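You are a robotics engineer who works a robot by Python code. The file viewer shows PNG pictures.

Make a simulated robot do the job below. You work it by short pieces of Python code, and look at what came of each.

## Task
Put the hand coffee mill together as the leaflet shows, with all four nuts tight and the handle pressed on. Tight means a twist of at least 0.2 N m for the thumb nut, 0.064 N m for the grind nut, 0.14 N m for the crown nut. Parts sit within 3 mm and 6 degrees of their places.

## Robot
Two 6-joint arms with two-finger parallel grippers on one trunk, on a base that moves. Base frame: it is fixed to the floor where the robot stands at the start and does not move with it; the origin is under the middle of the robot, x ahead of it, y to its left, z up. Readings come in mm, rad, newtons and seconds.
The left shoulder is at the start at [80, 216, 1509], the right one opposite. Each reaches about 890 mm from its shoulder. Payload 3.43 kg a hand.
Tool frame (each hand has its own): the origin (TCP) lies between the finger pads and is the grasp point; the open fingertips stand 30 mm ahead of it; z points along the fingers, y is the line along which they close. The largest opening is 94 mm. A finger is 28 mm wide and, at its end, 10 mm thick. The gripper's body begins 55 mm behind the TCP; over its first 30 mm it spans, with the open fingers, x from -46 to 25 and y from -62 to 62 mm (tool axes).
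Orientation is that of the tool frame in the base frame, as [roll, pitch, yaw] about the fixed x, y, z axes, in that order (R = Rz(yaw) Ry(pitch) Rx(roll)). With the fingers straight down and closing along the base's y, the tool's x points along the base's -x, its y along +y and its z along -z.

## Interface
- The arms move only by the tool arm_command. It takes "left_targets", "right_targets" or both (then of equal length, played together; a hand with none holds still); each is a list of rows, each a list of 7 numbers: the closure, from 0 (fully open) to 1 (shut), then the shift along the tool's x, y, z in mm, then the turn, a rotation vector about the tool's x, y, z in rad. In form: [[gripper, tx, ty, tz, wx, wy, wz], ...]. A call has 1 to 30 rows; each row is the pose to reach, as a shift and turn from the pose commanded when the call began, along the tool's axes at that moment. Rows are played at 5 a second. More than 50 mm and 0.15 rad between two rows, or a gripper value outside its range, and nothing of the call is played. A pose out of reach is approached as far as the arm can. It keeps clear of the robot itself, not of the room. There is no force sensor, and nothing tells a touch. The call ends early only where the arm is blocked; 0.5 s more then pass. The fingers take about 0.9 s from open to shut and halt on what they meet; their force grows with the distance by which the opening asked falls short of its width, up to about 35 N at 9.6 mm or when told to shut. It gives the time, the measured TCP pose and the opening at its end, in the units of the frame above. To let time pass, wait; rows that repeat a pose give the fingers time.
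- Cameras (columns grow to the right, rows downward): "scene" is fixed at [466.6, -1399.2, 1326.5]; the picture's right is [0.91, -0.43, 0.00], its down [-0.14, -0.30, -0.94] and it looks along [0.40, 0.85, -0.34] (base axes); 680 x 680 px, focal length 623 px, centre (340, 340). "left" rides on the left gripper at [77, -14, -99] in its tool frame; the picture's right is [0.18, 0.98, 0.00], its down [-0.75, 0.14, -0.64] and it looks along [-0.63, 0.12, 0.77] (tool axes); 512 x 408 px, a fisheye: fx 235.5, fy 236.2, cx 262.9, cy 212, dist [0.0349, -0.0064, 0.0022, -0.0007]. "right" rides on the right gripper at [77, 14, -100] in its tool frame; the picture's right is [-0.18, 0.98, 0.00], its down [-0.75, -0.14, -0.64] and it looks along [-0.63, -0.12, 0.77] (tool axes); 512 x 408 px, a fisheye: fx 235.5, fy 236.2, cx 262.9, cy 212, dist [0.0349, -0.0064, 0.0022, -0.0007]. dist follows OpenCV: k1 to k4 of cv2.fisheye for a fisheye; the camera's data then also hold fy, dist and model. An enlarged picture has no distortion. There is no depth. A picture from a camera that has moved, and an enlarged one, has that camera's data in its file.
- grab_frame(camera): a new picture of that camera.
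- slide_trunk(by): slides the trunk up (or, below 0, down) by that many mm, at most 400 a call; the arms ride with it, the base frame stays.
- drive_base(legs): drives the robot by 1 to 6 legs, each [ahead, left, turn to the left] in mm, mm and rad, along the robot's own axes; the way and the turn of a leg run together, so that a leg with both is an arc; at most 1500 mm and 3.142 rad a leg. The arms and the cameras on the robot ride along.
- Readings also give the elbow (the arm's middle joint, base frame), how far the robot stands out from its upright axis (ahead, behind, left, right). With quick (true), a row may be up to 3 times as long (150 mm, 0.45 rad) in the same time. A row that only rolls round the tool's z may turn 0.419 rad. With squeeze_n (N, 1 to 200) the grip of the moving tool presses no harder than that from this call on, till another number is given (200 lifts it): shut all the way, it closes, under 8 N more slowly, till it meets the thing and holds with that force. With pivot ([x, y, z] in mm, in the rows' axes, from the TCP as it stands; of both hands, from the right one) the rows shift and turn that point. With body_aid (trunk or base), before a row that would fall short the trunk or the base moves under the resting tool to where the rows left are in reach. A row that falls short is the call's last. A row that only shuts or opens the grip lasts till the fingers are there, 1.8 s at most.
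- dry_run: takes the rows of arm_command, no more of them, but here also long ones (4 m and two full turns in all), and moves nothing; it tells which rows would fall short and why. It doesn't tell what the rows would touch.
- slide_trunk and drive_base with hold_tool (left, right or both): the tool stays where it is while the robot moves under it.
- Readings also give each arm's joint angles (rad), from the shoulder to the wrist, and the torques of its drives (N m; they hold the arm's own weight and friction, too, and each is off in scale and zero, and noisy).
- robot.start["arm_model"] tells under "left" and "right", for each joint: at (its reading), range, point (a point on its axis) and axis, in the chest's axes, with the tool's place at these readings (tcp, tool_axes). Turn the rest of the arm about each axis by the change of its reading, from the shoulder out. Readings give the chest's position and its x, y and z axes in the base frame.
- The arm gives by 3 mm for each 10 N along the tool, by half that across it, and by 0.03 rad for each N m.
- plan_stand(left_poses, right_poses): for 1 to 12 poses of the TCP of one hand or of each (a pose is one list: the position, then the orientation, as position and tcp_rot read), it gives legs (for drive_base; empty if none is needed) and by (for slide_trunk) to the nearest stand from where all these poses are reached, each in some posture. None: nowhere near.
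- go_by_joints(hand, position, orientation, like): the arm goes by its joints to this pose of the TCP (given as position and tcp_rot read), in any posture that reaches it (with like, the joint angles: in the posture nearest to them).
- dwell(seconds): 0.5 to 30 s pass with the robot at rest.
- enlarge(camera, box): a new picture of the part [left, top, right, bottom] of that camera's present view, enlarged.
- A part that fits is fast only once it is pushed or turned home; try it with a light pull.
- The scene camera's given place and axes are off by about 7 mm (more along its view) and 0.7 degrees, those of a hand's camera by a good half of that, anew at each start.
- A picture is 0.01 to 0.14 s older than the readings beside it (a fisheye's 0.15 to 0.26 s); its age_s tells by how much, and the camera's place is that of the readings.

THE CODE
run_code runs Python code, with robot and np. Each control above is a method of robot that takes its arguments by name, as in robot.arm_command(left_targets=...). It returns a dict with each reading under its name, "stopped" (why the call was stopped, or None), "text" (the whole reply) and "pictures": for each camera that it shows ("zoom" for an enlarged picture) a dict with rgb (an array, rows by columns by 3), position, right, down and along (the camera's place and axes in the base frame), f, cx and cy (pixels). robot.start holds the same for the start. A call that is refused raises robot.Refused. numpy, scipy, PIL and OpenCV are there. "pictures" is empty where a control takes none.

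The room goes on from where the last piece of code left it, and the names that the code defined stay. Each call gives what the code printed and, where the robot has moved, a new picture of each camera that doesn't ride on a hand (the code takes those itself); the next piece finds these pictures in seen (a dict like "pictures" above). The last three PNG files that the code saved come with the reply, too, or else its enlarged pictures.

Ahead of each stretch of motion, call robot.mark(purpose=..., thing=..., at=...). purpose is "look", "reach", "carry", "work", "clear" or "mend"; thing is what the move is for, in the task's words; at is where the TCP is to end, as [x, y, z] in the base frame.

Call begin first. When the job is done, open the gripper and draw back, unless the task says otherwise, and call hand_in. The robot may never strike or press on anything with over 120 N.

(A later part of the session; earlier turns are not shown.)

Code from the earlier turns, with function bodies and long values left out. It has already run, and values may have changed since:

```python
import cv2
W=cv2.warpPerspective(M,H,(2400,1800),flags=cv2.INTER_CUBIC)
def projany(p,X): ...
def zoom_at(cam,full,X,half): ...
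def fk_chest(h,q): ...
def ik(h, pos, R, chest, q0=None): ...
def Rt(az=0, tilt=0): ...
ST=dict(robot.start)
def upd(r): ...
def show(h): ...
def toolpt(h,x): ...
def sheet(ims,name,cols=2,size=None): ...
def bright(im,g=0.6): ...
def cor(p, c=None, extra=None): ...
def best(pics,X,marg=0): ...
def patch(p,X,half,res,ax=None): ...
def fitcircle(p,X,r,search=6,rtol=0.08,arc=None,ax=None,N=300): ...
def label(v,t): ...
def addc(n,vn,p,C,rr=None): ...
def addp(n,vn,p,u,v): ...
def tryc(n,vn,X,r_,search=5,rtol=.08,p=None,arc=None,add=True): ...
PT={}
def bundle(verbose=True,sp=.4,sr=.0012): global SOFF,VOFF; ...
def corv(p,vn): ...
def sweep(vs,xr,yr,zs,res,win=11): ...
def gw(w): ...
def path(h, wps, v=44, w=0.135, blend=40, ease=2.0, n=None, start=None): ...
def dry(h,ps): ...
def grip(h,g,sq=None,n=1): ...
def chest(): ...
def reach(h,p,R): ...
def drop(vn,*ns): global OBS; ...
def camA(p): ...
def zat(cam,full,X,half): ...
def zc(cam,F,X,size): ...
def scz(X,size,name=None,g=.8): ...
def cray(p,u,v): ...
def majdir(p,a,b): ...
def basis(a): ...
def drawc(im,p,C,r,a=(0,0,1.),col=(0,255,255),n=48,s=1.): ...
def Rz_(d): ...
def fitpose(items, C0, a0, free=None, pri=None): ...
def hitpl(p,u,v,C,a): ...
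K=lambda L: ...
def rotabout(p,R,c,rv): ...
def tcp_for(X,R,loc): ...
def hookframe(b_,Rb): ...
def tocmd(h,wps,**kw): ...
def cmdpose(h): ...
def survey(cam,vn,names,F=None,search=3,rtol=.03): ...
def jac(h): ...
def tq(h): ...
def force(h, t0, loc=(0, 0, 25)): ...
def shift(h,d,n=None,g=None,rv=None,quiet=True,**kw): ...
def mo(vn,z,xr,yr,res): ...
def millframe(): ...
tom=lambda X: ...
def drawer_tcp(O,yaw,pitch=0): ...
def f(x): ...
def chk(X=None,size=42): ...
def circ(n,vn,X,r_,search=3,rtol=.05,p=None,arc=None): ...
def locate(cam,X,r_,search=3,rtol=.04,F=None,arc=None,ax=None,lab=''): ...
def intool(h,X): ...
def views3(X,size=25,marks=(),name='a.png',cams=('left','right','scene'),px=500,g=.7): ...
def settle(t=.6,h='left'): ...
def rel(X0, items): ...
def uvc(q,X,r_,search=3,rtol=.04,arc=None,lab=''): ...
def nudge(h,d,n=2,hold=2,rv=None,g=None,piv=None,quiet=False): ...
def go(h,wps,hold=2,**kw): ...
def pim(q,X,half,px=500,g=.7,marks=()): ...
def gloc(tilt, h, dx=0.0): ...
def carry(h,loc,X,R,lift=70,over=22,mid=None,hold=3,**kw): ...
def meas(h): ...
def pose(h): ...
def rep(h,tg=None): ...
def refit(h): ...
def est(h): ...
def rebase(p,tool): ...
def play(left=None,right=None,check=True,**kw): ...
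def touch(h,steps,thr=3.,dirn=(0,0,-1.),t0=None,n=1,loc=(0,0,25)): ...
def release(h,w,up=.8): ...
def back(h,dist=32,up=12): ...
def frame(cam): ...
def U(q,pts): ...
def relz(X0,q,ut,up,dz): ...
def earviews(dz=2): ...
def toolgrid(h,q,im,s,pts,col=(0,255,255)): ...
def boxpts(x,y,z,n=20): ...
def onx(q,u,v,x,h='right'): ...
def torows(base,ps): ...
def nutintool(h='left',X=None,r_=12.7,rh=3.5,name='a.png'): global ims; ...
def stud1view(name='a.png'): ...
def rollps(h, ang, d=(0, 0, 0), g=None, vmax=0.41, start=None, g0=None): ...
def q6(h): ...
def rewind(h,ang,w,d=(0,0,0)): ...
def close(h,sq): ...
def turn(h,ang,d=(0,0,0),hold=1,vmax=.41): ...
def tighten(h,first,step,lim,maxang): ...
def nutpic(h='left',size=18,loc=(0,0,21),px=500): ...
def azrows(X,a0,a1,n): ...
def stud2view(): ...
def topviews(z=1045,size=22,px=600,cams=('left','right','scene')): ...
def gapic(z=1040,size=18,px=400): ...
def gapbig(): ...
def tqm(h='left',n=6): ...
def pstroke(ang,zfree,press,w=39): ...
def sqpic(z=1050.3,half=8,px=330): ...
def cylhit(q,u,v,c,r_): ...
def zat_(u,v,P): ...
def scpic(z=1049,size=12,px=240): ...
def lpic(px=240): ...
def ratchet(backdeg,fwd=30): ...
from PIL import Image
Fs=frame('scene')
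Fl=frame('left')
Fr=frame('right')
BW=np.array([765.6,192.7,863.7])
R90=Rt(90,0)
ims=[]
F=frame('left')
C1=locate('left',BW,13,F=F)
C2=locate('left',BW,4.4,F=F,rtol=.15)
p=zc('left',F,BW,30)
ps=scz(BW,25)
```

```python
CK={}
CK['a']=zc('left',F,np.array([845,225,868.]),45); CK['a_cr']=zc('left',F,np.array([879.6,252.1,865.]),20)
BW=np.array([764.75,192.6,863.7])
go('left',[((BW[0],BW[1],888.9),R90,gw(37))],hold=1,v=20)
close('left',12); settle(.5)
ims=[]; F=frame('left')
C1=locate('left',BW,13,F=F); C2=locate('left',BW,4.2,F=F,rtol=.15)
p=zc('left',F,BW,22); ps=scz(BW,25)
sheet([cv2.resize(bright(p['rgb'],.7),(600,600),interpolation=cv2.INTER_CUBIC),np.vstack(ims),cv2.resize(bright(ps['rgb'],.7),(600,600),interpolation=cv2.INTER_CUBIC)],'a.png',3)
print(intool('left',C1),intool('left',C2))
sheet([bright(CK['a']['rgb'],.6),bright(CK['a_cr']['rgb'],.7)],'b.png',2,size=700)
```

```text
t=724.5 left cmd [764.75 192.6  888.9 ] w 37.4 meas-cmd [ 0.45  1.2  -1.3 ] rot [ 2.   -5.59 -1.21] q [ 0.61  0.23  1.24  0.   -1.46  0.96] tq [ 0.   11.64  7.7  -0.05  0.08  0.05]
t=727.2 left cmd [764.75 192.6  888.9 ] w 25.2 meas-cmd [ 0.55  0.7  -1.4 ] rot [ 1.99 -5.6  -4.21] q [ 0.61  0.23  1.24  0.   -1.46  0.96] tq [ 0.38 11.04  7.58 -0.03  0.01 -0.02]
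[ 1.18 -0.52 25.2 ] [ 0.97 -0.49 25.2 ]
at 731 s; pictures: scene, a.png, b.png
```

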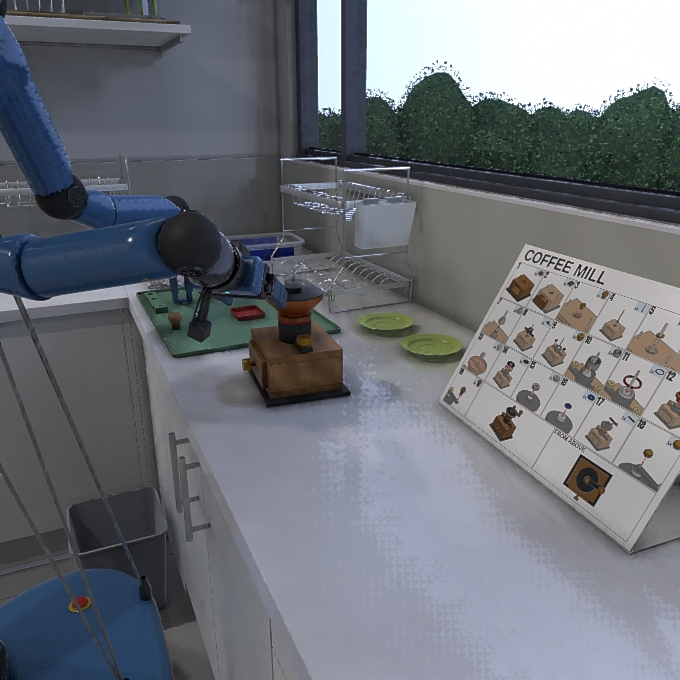

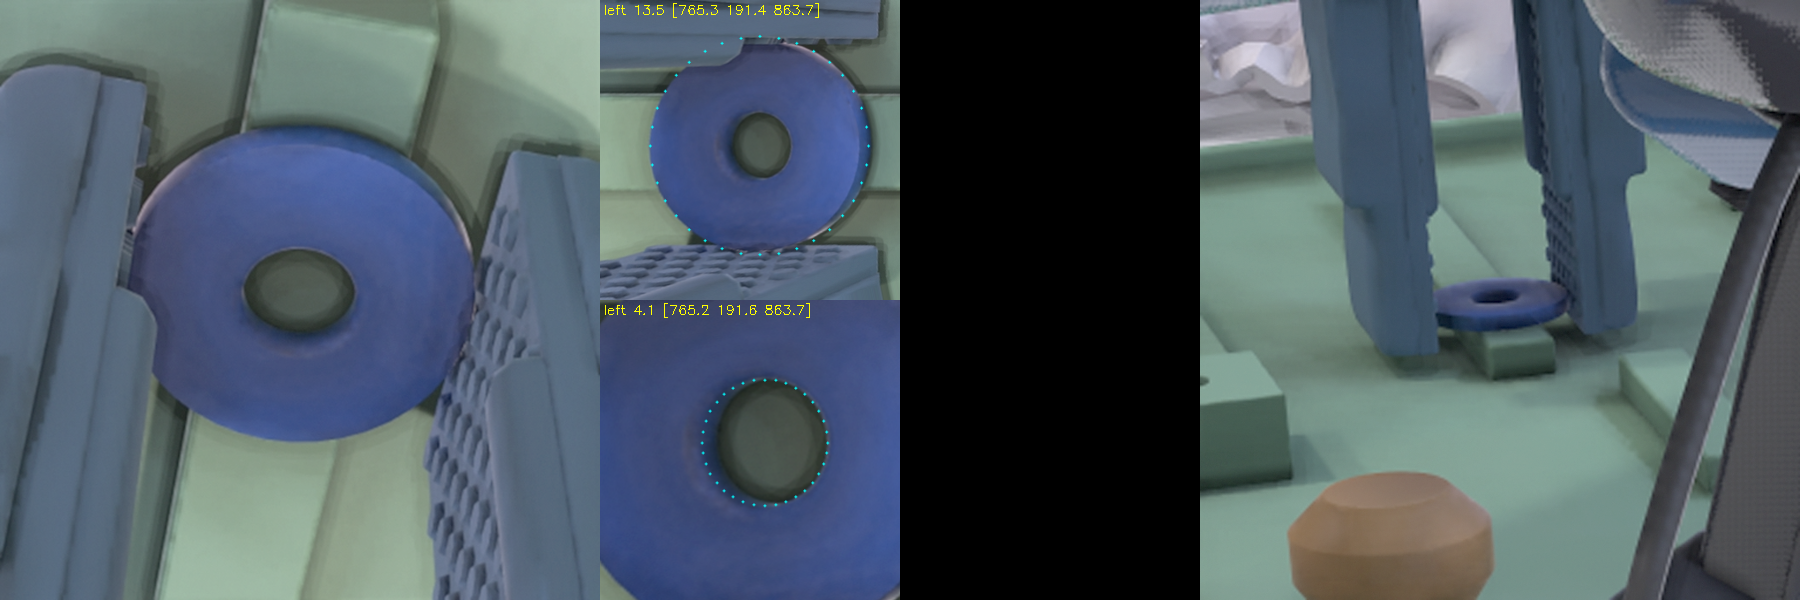

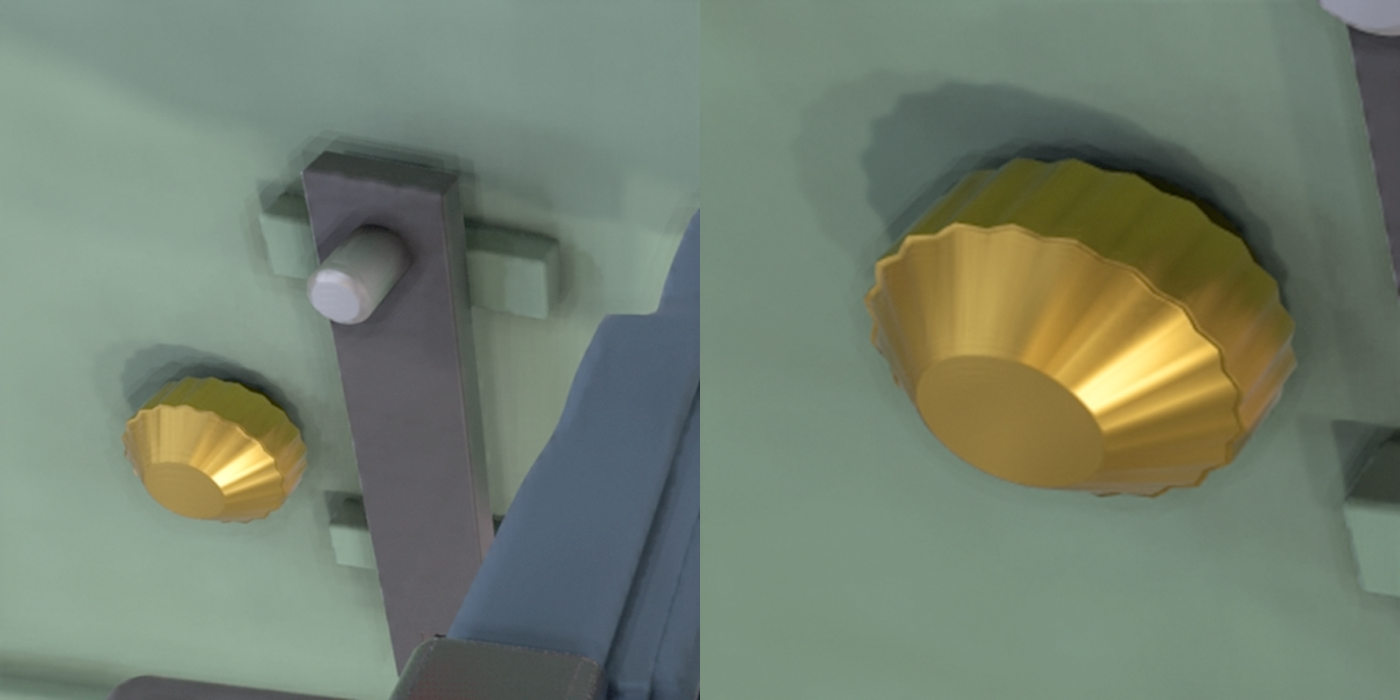

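```python
robot.mark(purpose='carry',thing='blue washer',at=[848.2,-397.8,1075])
R85=Rt(85,0)
go('left',[((BW[0],BW[1],950),None),((850,-100,1020),Rt(88,0)),((868,-300,1100),R85),((848.2,-397.6,1110),R85),((848.2,-397.6,1096),R85)],hold=3,blend=30)
P=views3(np.array([849.5,-398,1064.]),20,px=600)
```

```text
t=735.8 left cmd [ 848.2 -397.6 1096. ] w 25.2 meas-cmd [-0.7  0.6  0. ] rot [-1.05 -0.5   1.06] q [-0.67  0.63  1.26  0.   -1.89  2.15] tq [ 0.6  17.01  8.03 -0.05 -0.01 -0.02]
at 736 s; pictures: scene, a.png
```

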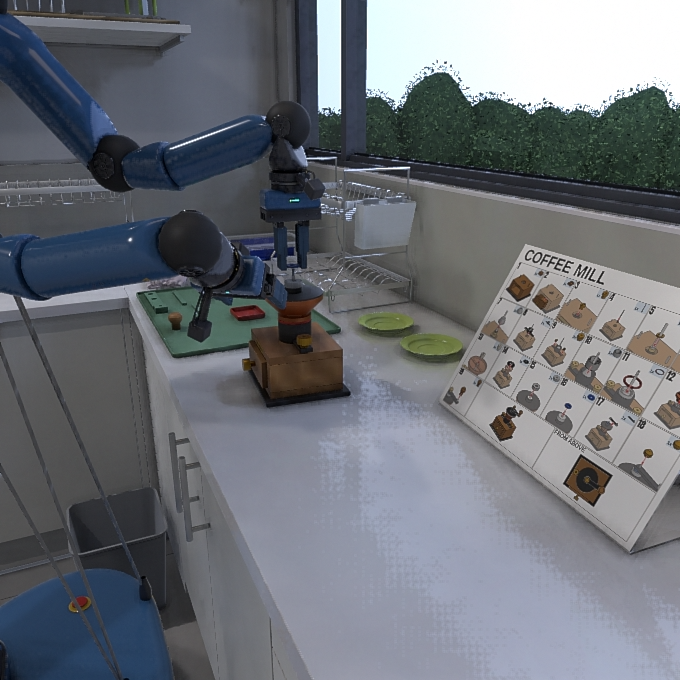

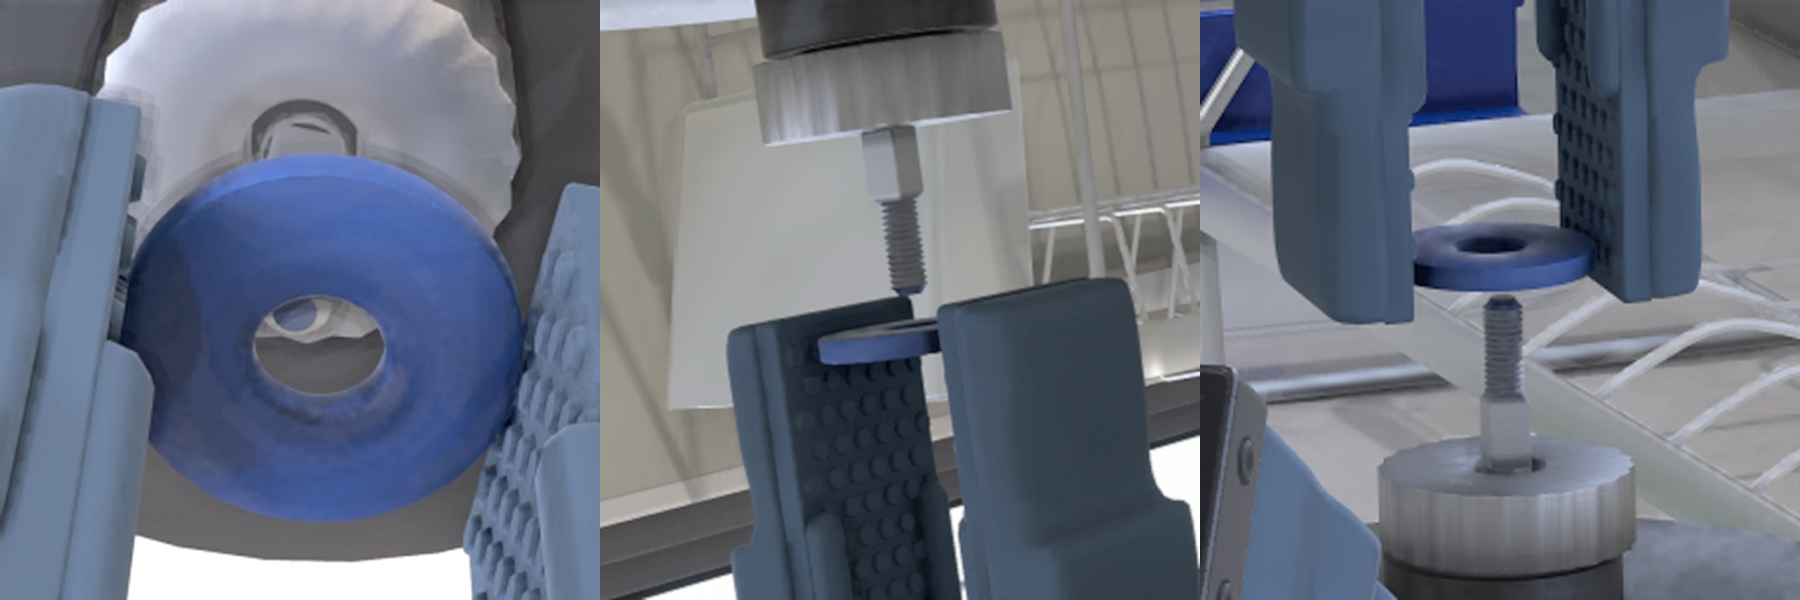

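```python
d=rel([849.5,-398,1065.],[(P['left'],(297,316),(320,353),3),(P['scene'],(303,299),(302,244),3),(P['right'],(308,293),(315,326),0)])
```

```text
offset [-1.21 -1.6   4.19] res [0.32, 0.67, 0.57]
at 736 s; pictures: none, as the robot has not moved
```

```python
p,R=pose('left'); t0=tq('left')
go('left',[(p+[1.0,1.3,-2.5],R),(p+[1.0,1.3,-14],R)],hold=2,v=8,blend=2)
print(force('left',t0))
P=views3(np.array([849.5,-398,1056.]),16,px=600)
```

```text
t=737.5 left cmd [ 849.2 -396.3 1082. ] w 25.2 meas-cmd [-1.3  0.1 -1.2] rot [-1.05 -0.5   1.06] q [-0.67  0.62  1.23  0.   -1.85  2.15] tq [ 0.33 17.1   8.17 -0.04 -0.04  0.01]
[ 0.23  0.08 -0.36]
at 738 s; pictures: scene, a.png
```

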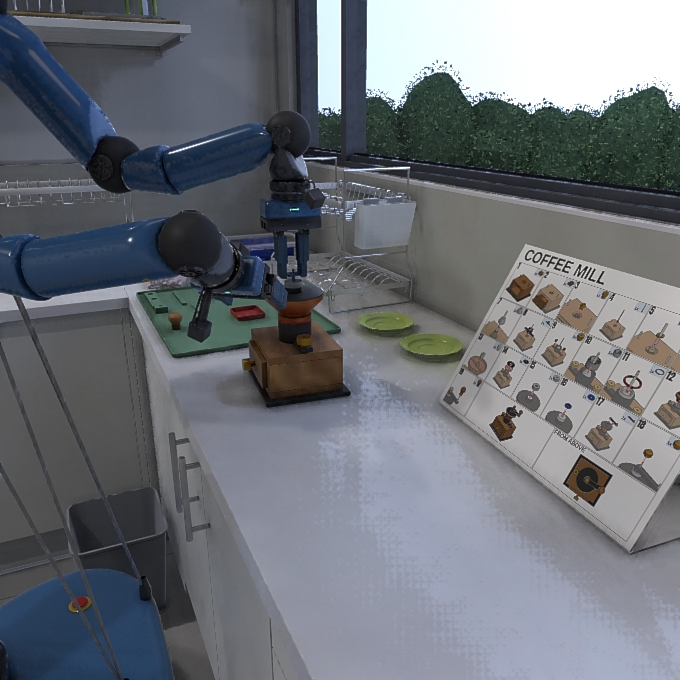

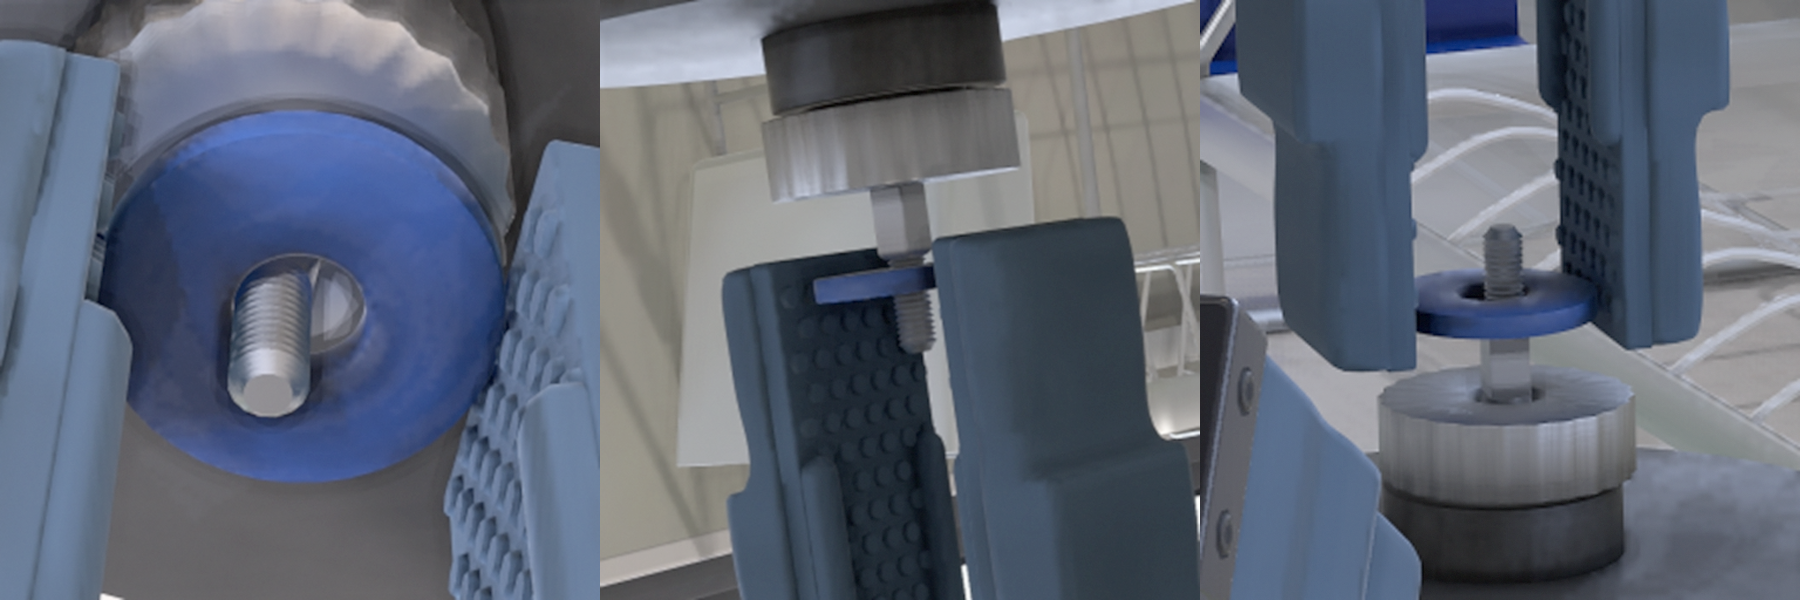

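```python
nudge('left',[1.4,.6,0],n=1,hold=2)
print(force('left',t0))
P=views3(np.array([849.5,-398,1056.]),16,px=600)
```

```text
t=738.4 left cmd [ 850.6 -395.7 1082. ] w 25.2 meas-cmd [-1.3 -1.1  0.1] rot [-1.05 -0.5   1.06] q [-0.66  0.62  1.23  0.   -1.85  2.15] tq [ 0.3  17.15  7.68 -0.08 -0.01 -0.02]
[0.05 0.1  0.24]
at 739 s; pictures: scene, a.png
```

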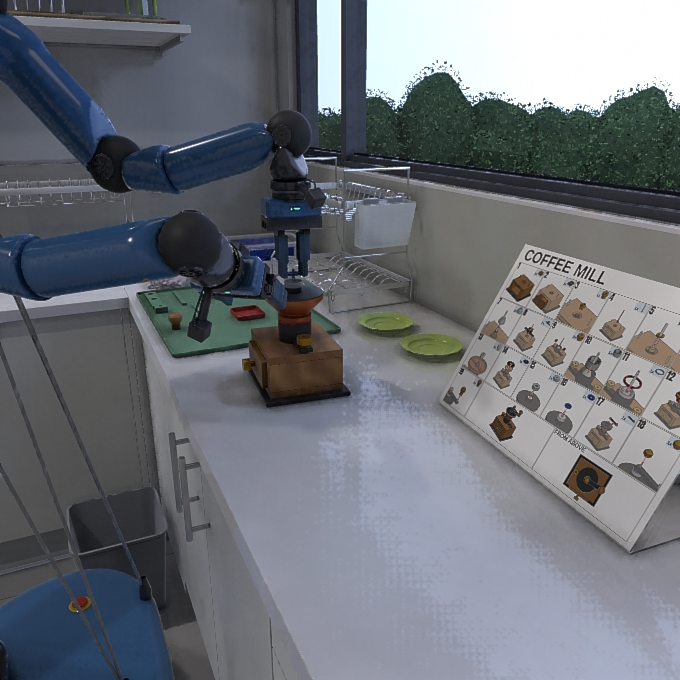

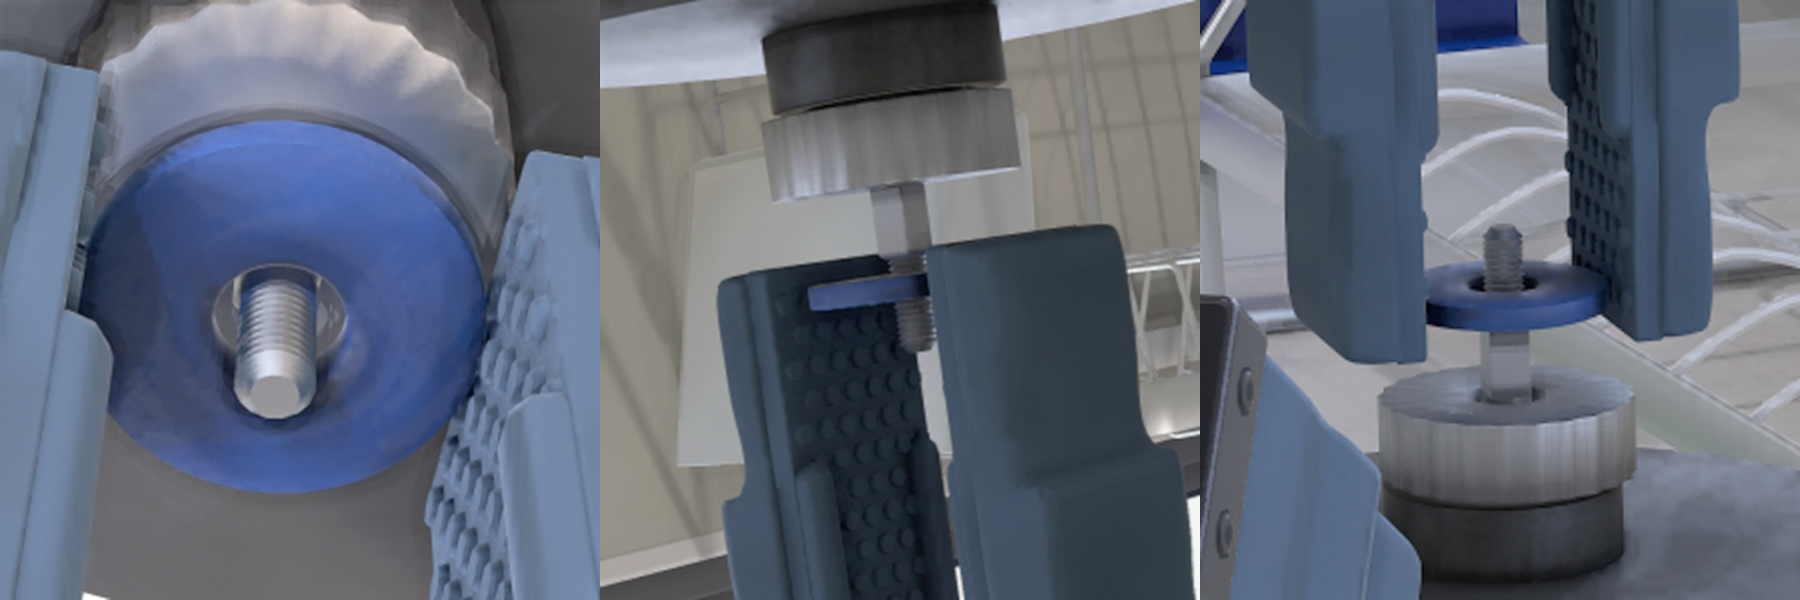

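```python
hitf=touch('left',[4,3.2],thr=2.5,t0=t0,n=2)
P=views3(np.array([849.5,-398,1052.]),16,px=600)
```

```text
step 4 cmd [ 850.6 -395.7 1078. ] dev [ 0. -1. -1.] F [-0.37  0.24  0.34]
  step 3.2 cmd [ 850.6 -395.7 1074.8] dev [-1.4 -0.1 -0.6] F [-0.38  0.2  -0.08]
at 741 s; pictures: scene, a.png
```

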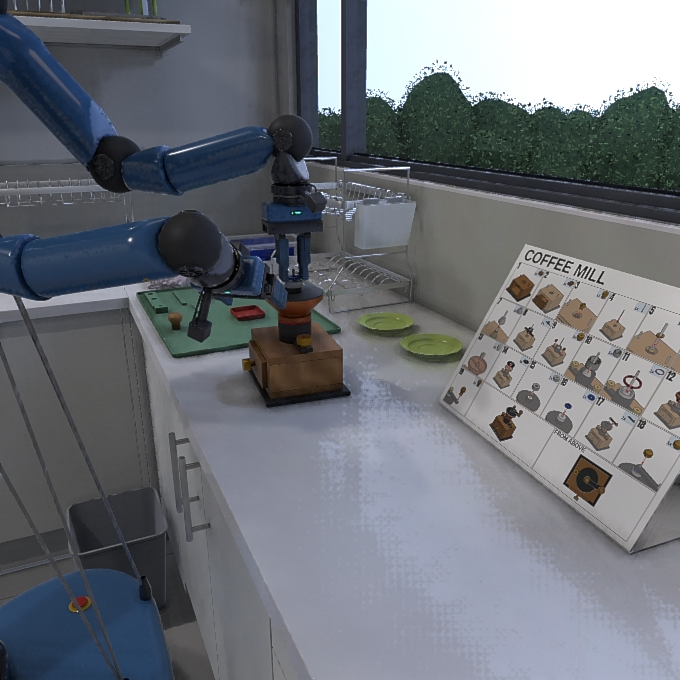

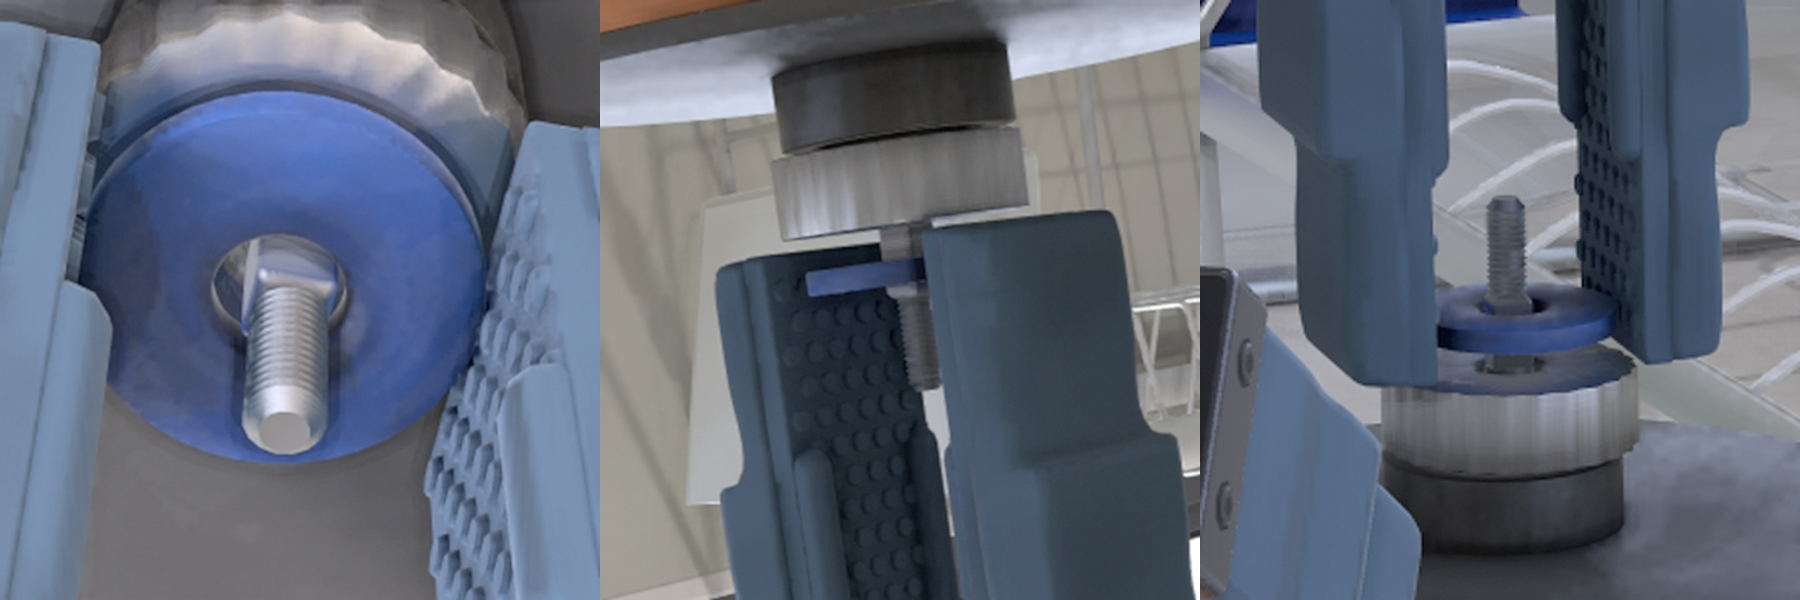

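```python
robot.mark(purpose='clear',thing='blue washer',at=[850.6,-395.7,1076])
release('left',40,up=1.0)
P=views3(np.array([849.5,-398,1050.]),16,px=600)
Image.fromarray(np.hstack([sqpic(1052,8,600),sqpic(1047,16,600)])).save('b.png')
```

```text
at 742 s; pictures: scene, a.png, b.png
```

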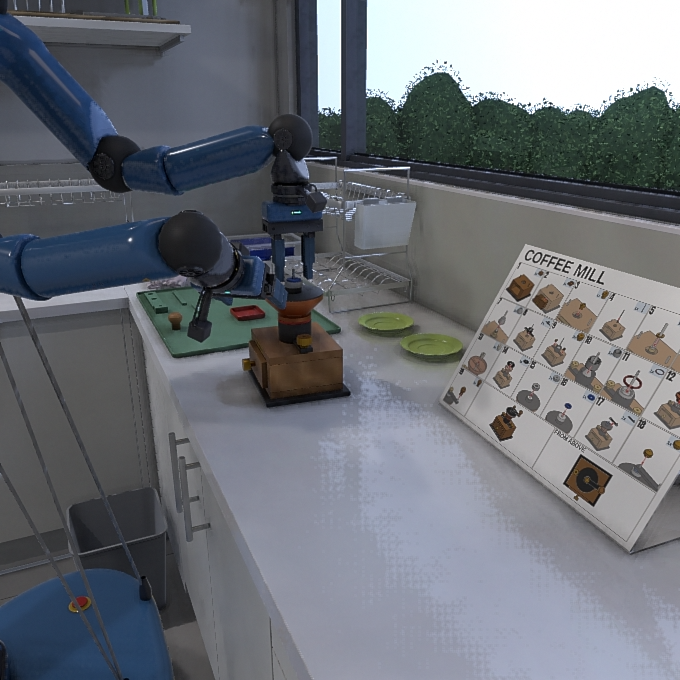

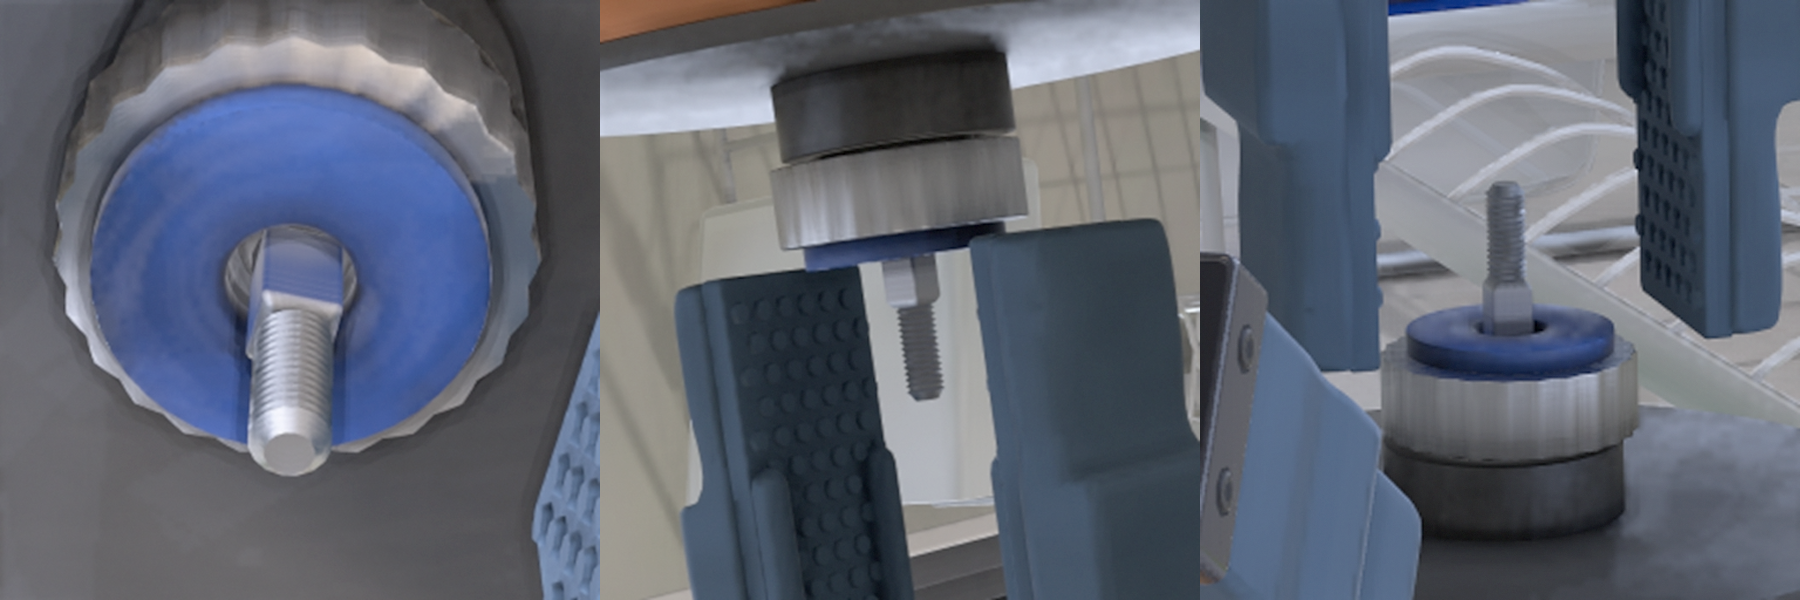

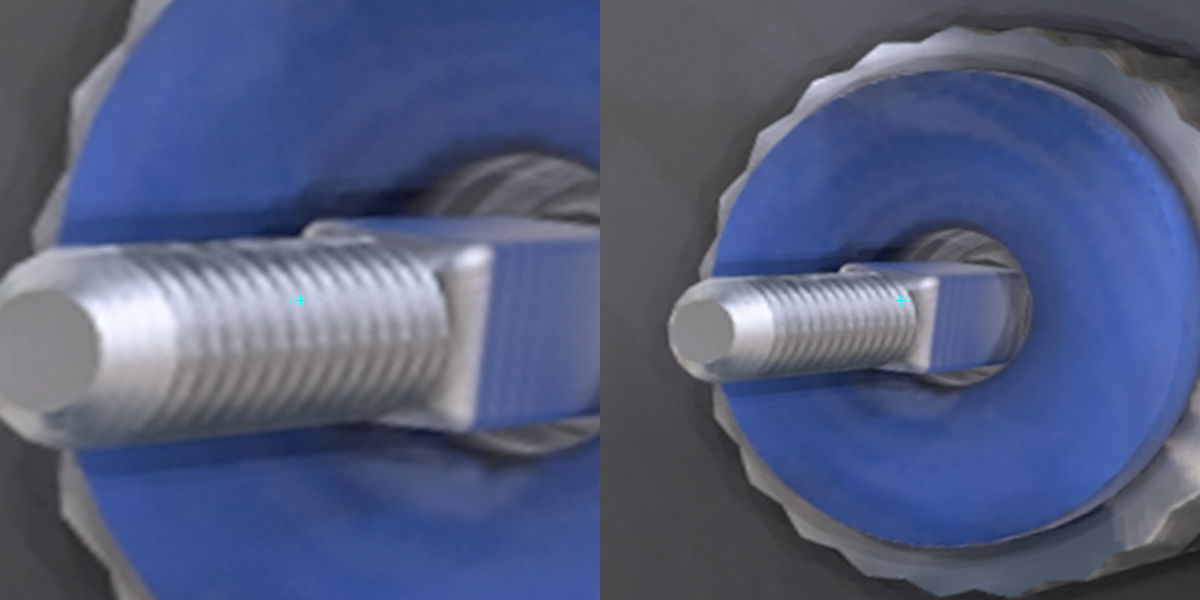

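```python
robot.mark(purpose='reach',thing='crank',at=[844.5,234,890])
Rm90=Rt(-90,0)
go('left',[((850.6,-395.7,1104),None,gw(40)),((868,-300,1098),Rt(62,0),gw(36)),((850,-100,1020),Rt(0,0),gw(30)),((844,190,955),Rt(-85,0),gw(26)),((844,234,935),Rm90,gw(26)),((844,234,916),Rm90,gw(26))],hold=2,blend=30)
F=frame('left')
CK['b']=zc('left',F,np.array([850,262,868.]),45); CK['bh']=zc('left',F,np.array([845,287,868.]),14)
qb=cor(CK['b']); qa=cor(CK['a'])
sheet([pim(qb,np.array([855,255,868.]),50,800,g=.6),pim(qa,np.array([855,235,868.]),50,800,g=.6)],'a.png',2)
sheet([cv2.resize(bright(CK['b']['rgb'],.6),(800,800),interpolation=cv2.INTER_CUBIC),pim(cor(CK['bh']),np.array([845,287,868.]),12.5,800,g=.6)],'b.png',2)
```

```text
t=748.4 left cmd [844. 234. 916.] w 31.5 meas-cmd [ 3.6 -0.1 -0.9] rot [-2.   1.6 -2.8] q [ 0.59  0.53  0.86  0.   -1.39 -2.16] tq [ 0.23 16.26  7.65 -0.12  0.07 -0.06]
at 749 s; pictures: scene, a.png, b.png
```

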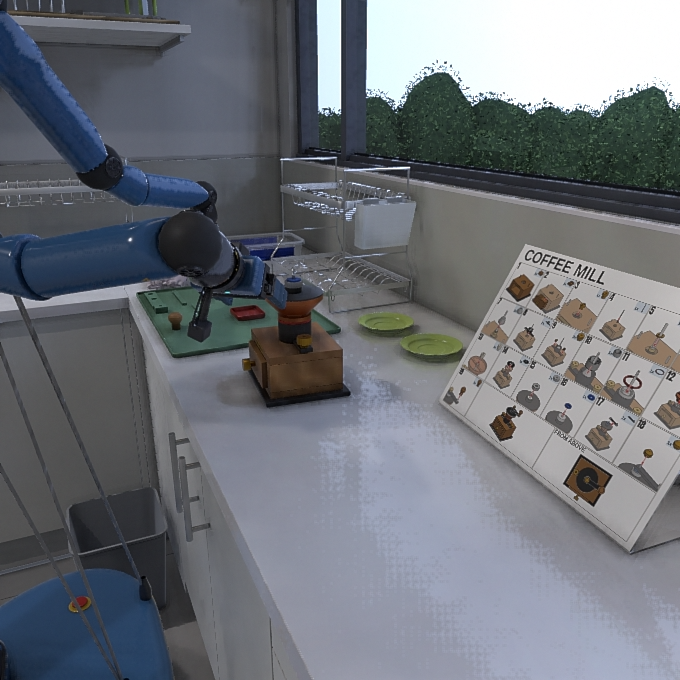

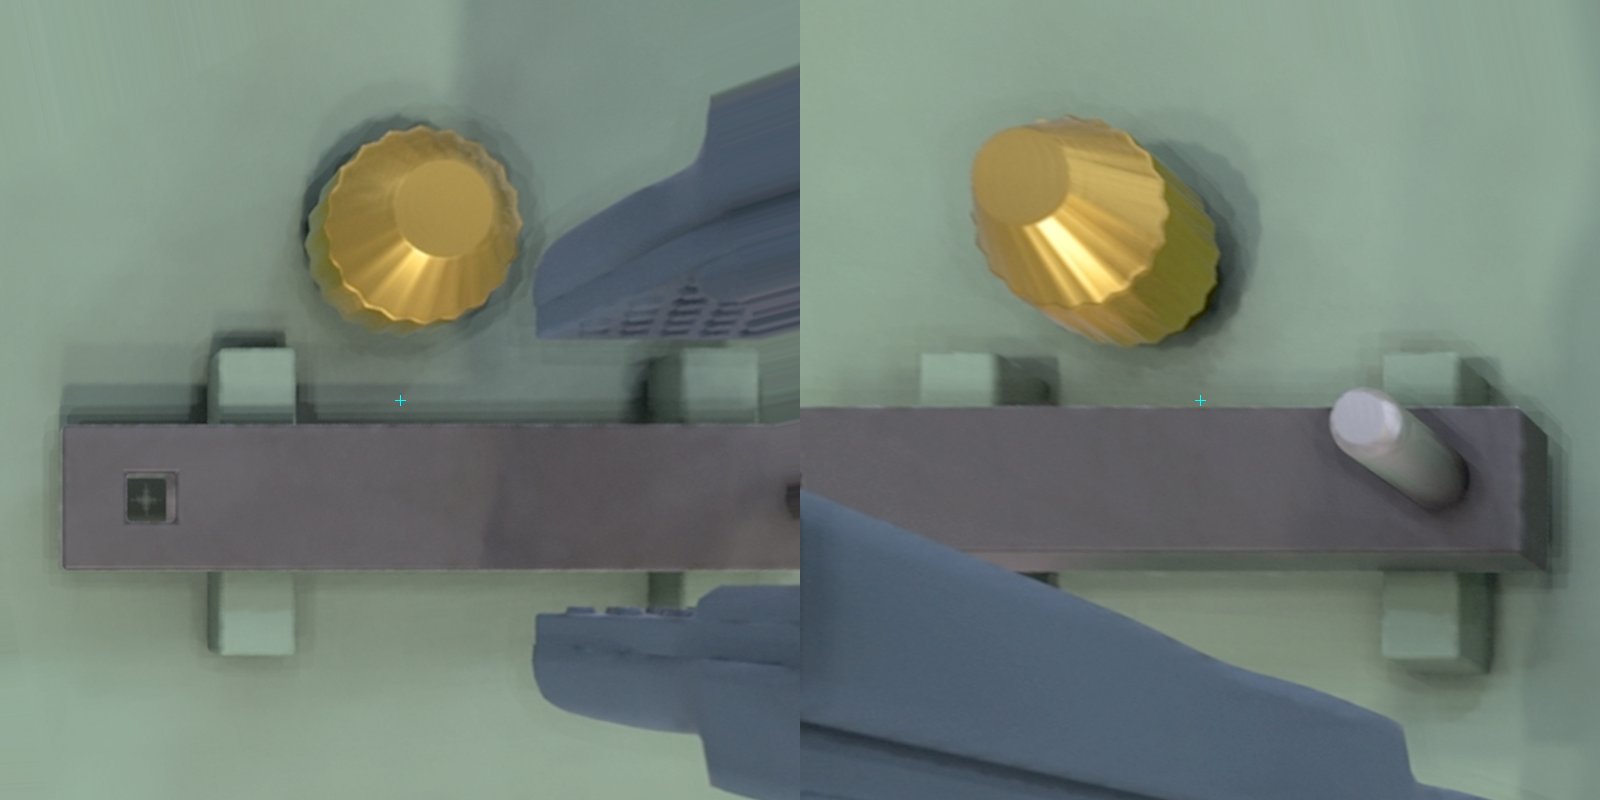

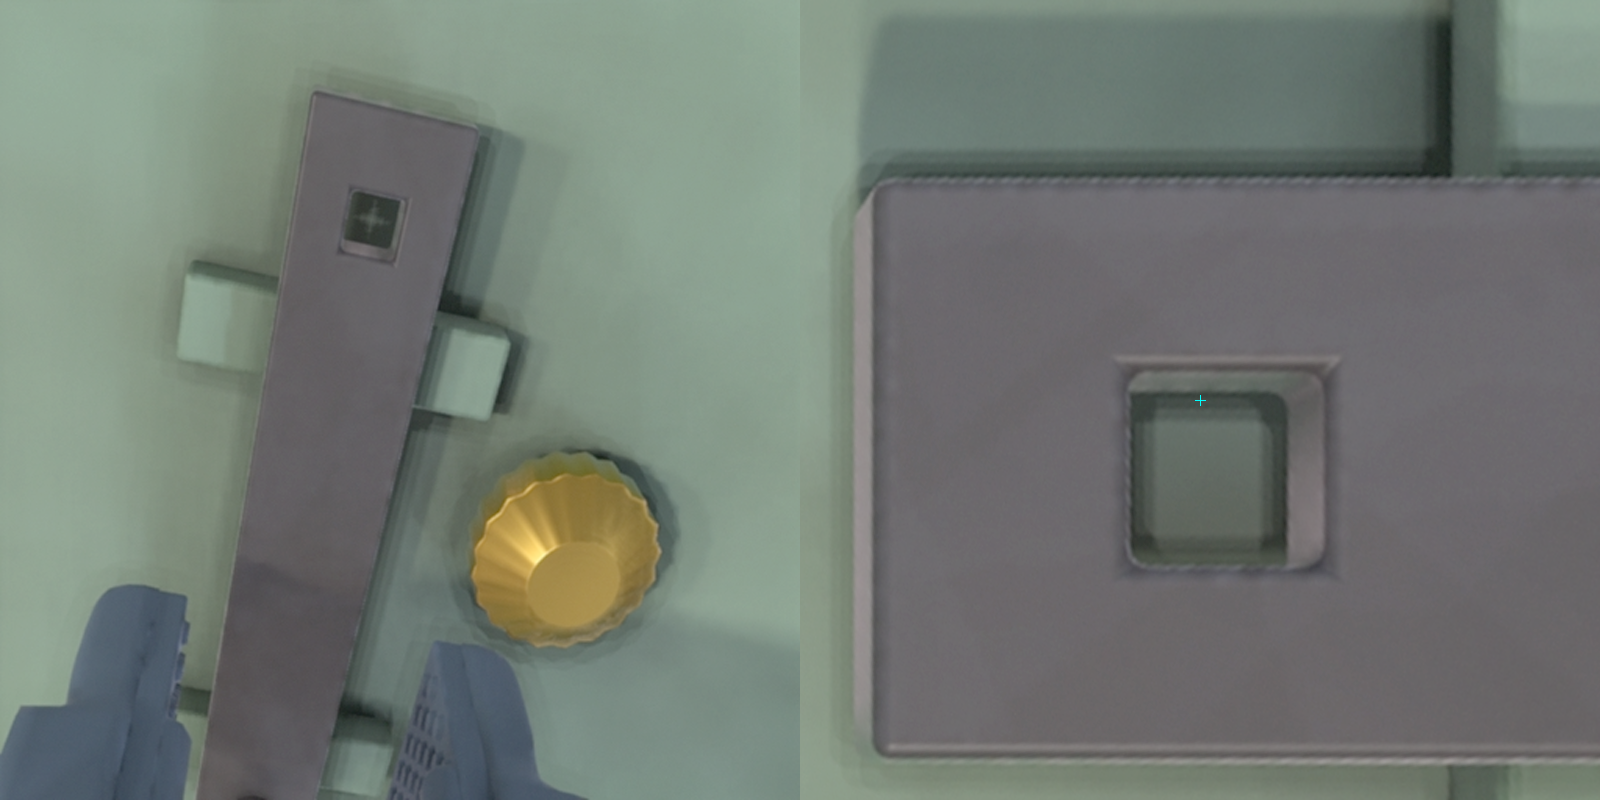

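```python
go('left',[((843.6,232.5,902),Rm90,gw(24))],hold=2,v=12,squeeze_n=30)
F=frame('left'); p=zc('left',F,np.array([850,255,868.]),40); q=cor(p)
im=pim(q,np.array([850,250,868.]),40,800,g=.6)
print(ST['left_width'])
sheet([im,cv2.resize(bright(p['rgb'],.6),(800,800),interpolation=cv2.INTER_CUBIC)],'a.png',2)
```

```text
t=750.2 left cmd [843.6 232.5 902. ] w 24.5 meas-cmd [ 1.3  1.  -0.9] rot [-2.   1.6 -2.8] q [ 0.59  0.55  0.79  0.   -1.34 -2.16] tq [ 0.46 15.31  7.85 -0.09 -0.1  -0.01]
24.5
at 751 s; pictures: scene, a.png
```

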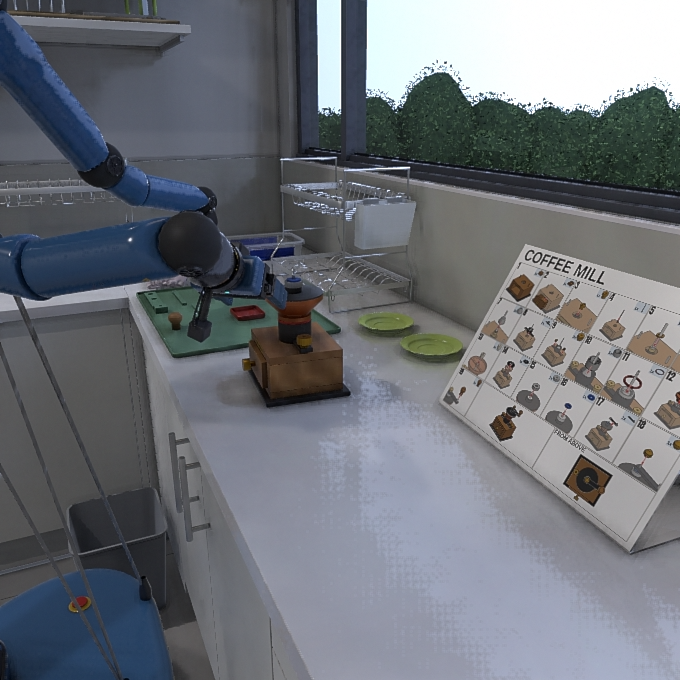

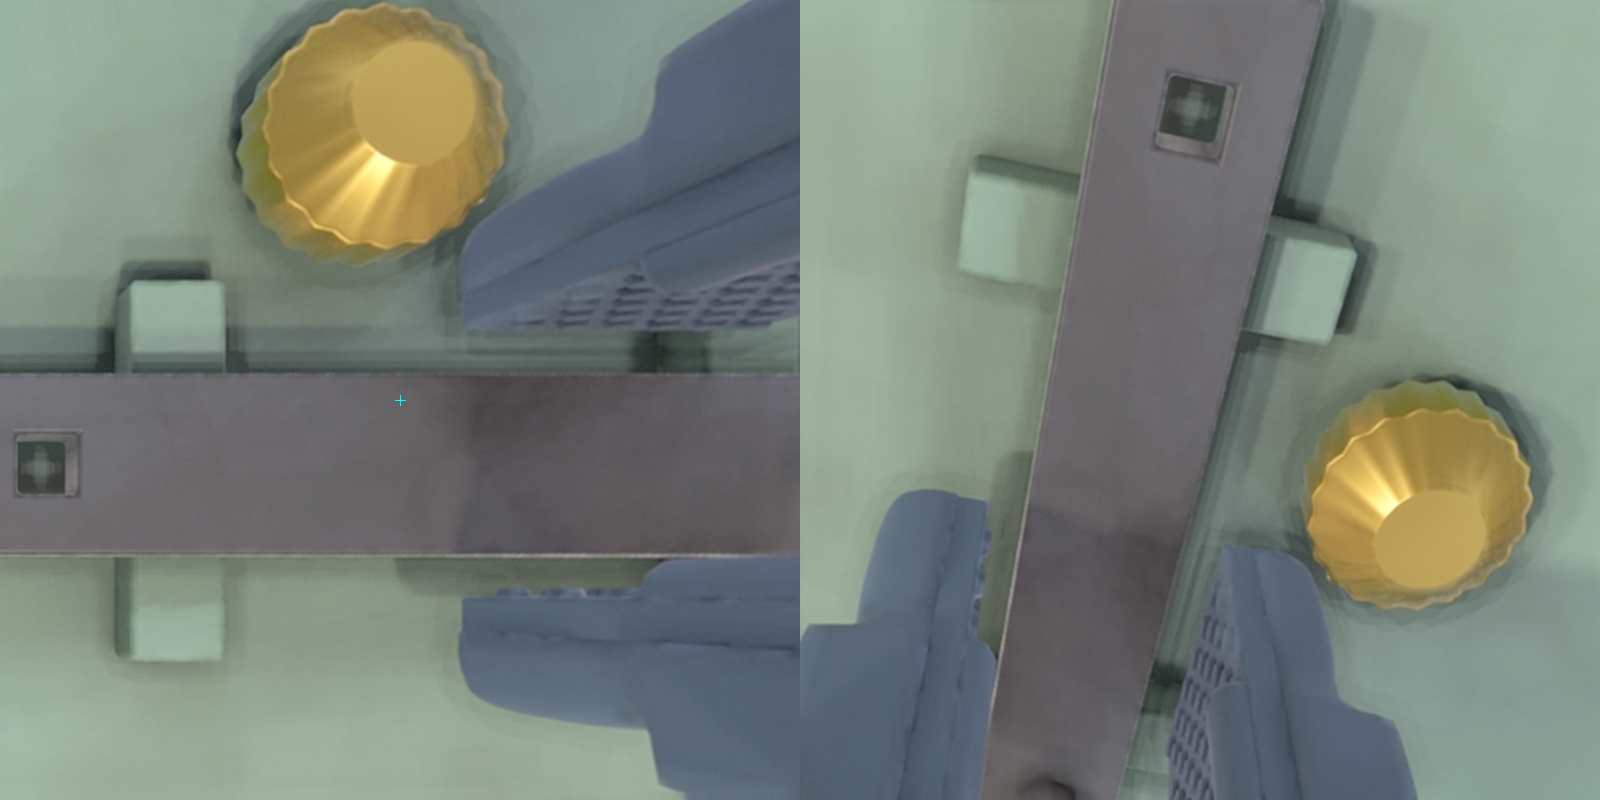

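```python
t0=tq('left')
go('left',[((843.0,231.2,891),Rm90,gw(24))],hold=1,v=8)
print(force('left',t0))
close('left',30); settle(.5)
F=frame('left'); p=zc('left',F,np.array([850,255,868.]),42); q=cor(p)
im=pim(q,np.array([850,255,868.]),40,800,g=.6)
ph=zc('left',F,np.array([843,285.5,868.]),14)
sheet([im,pim(cor(ph),np.array([843,285.5,868.]),12.5,800,g=.6)],'a.png',2)
```

```text
t=752.1 left cmd [843.  231.2 891. ] w 24.5 meas-cmd [ 1.3 -0.1 -1.1] rot [-2.   1.6 -2.8] q [ 0.58  0.56  0.73  0.   -1.29 -2.15] tq [ 0.38 16.06  7.54 -0.12 -0.02  0.  ]
[-0.27 -0.23 -0.14]
t=753.9 left cmd [843.  231.2 891. ] w 17.5 meas-cmd [ 1.1  0.3 -0.9] rot [ 4.  -0.6 -2.8] q [ 0.58  0.55  0.74 -0.   -1.29 -2.15] tq [ 0.59 15.54  7.24 -0.06 -0.01  0.01]
at 756 s; pictures: scene, a.png
```

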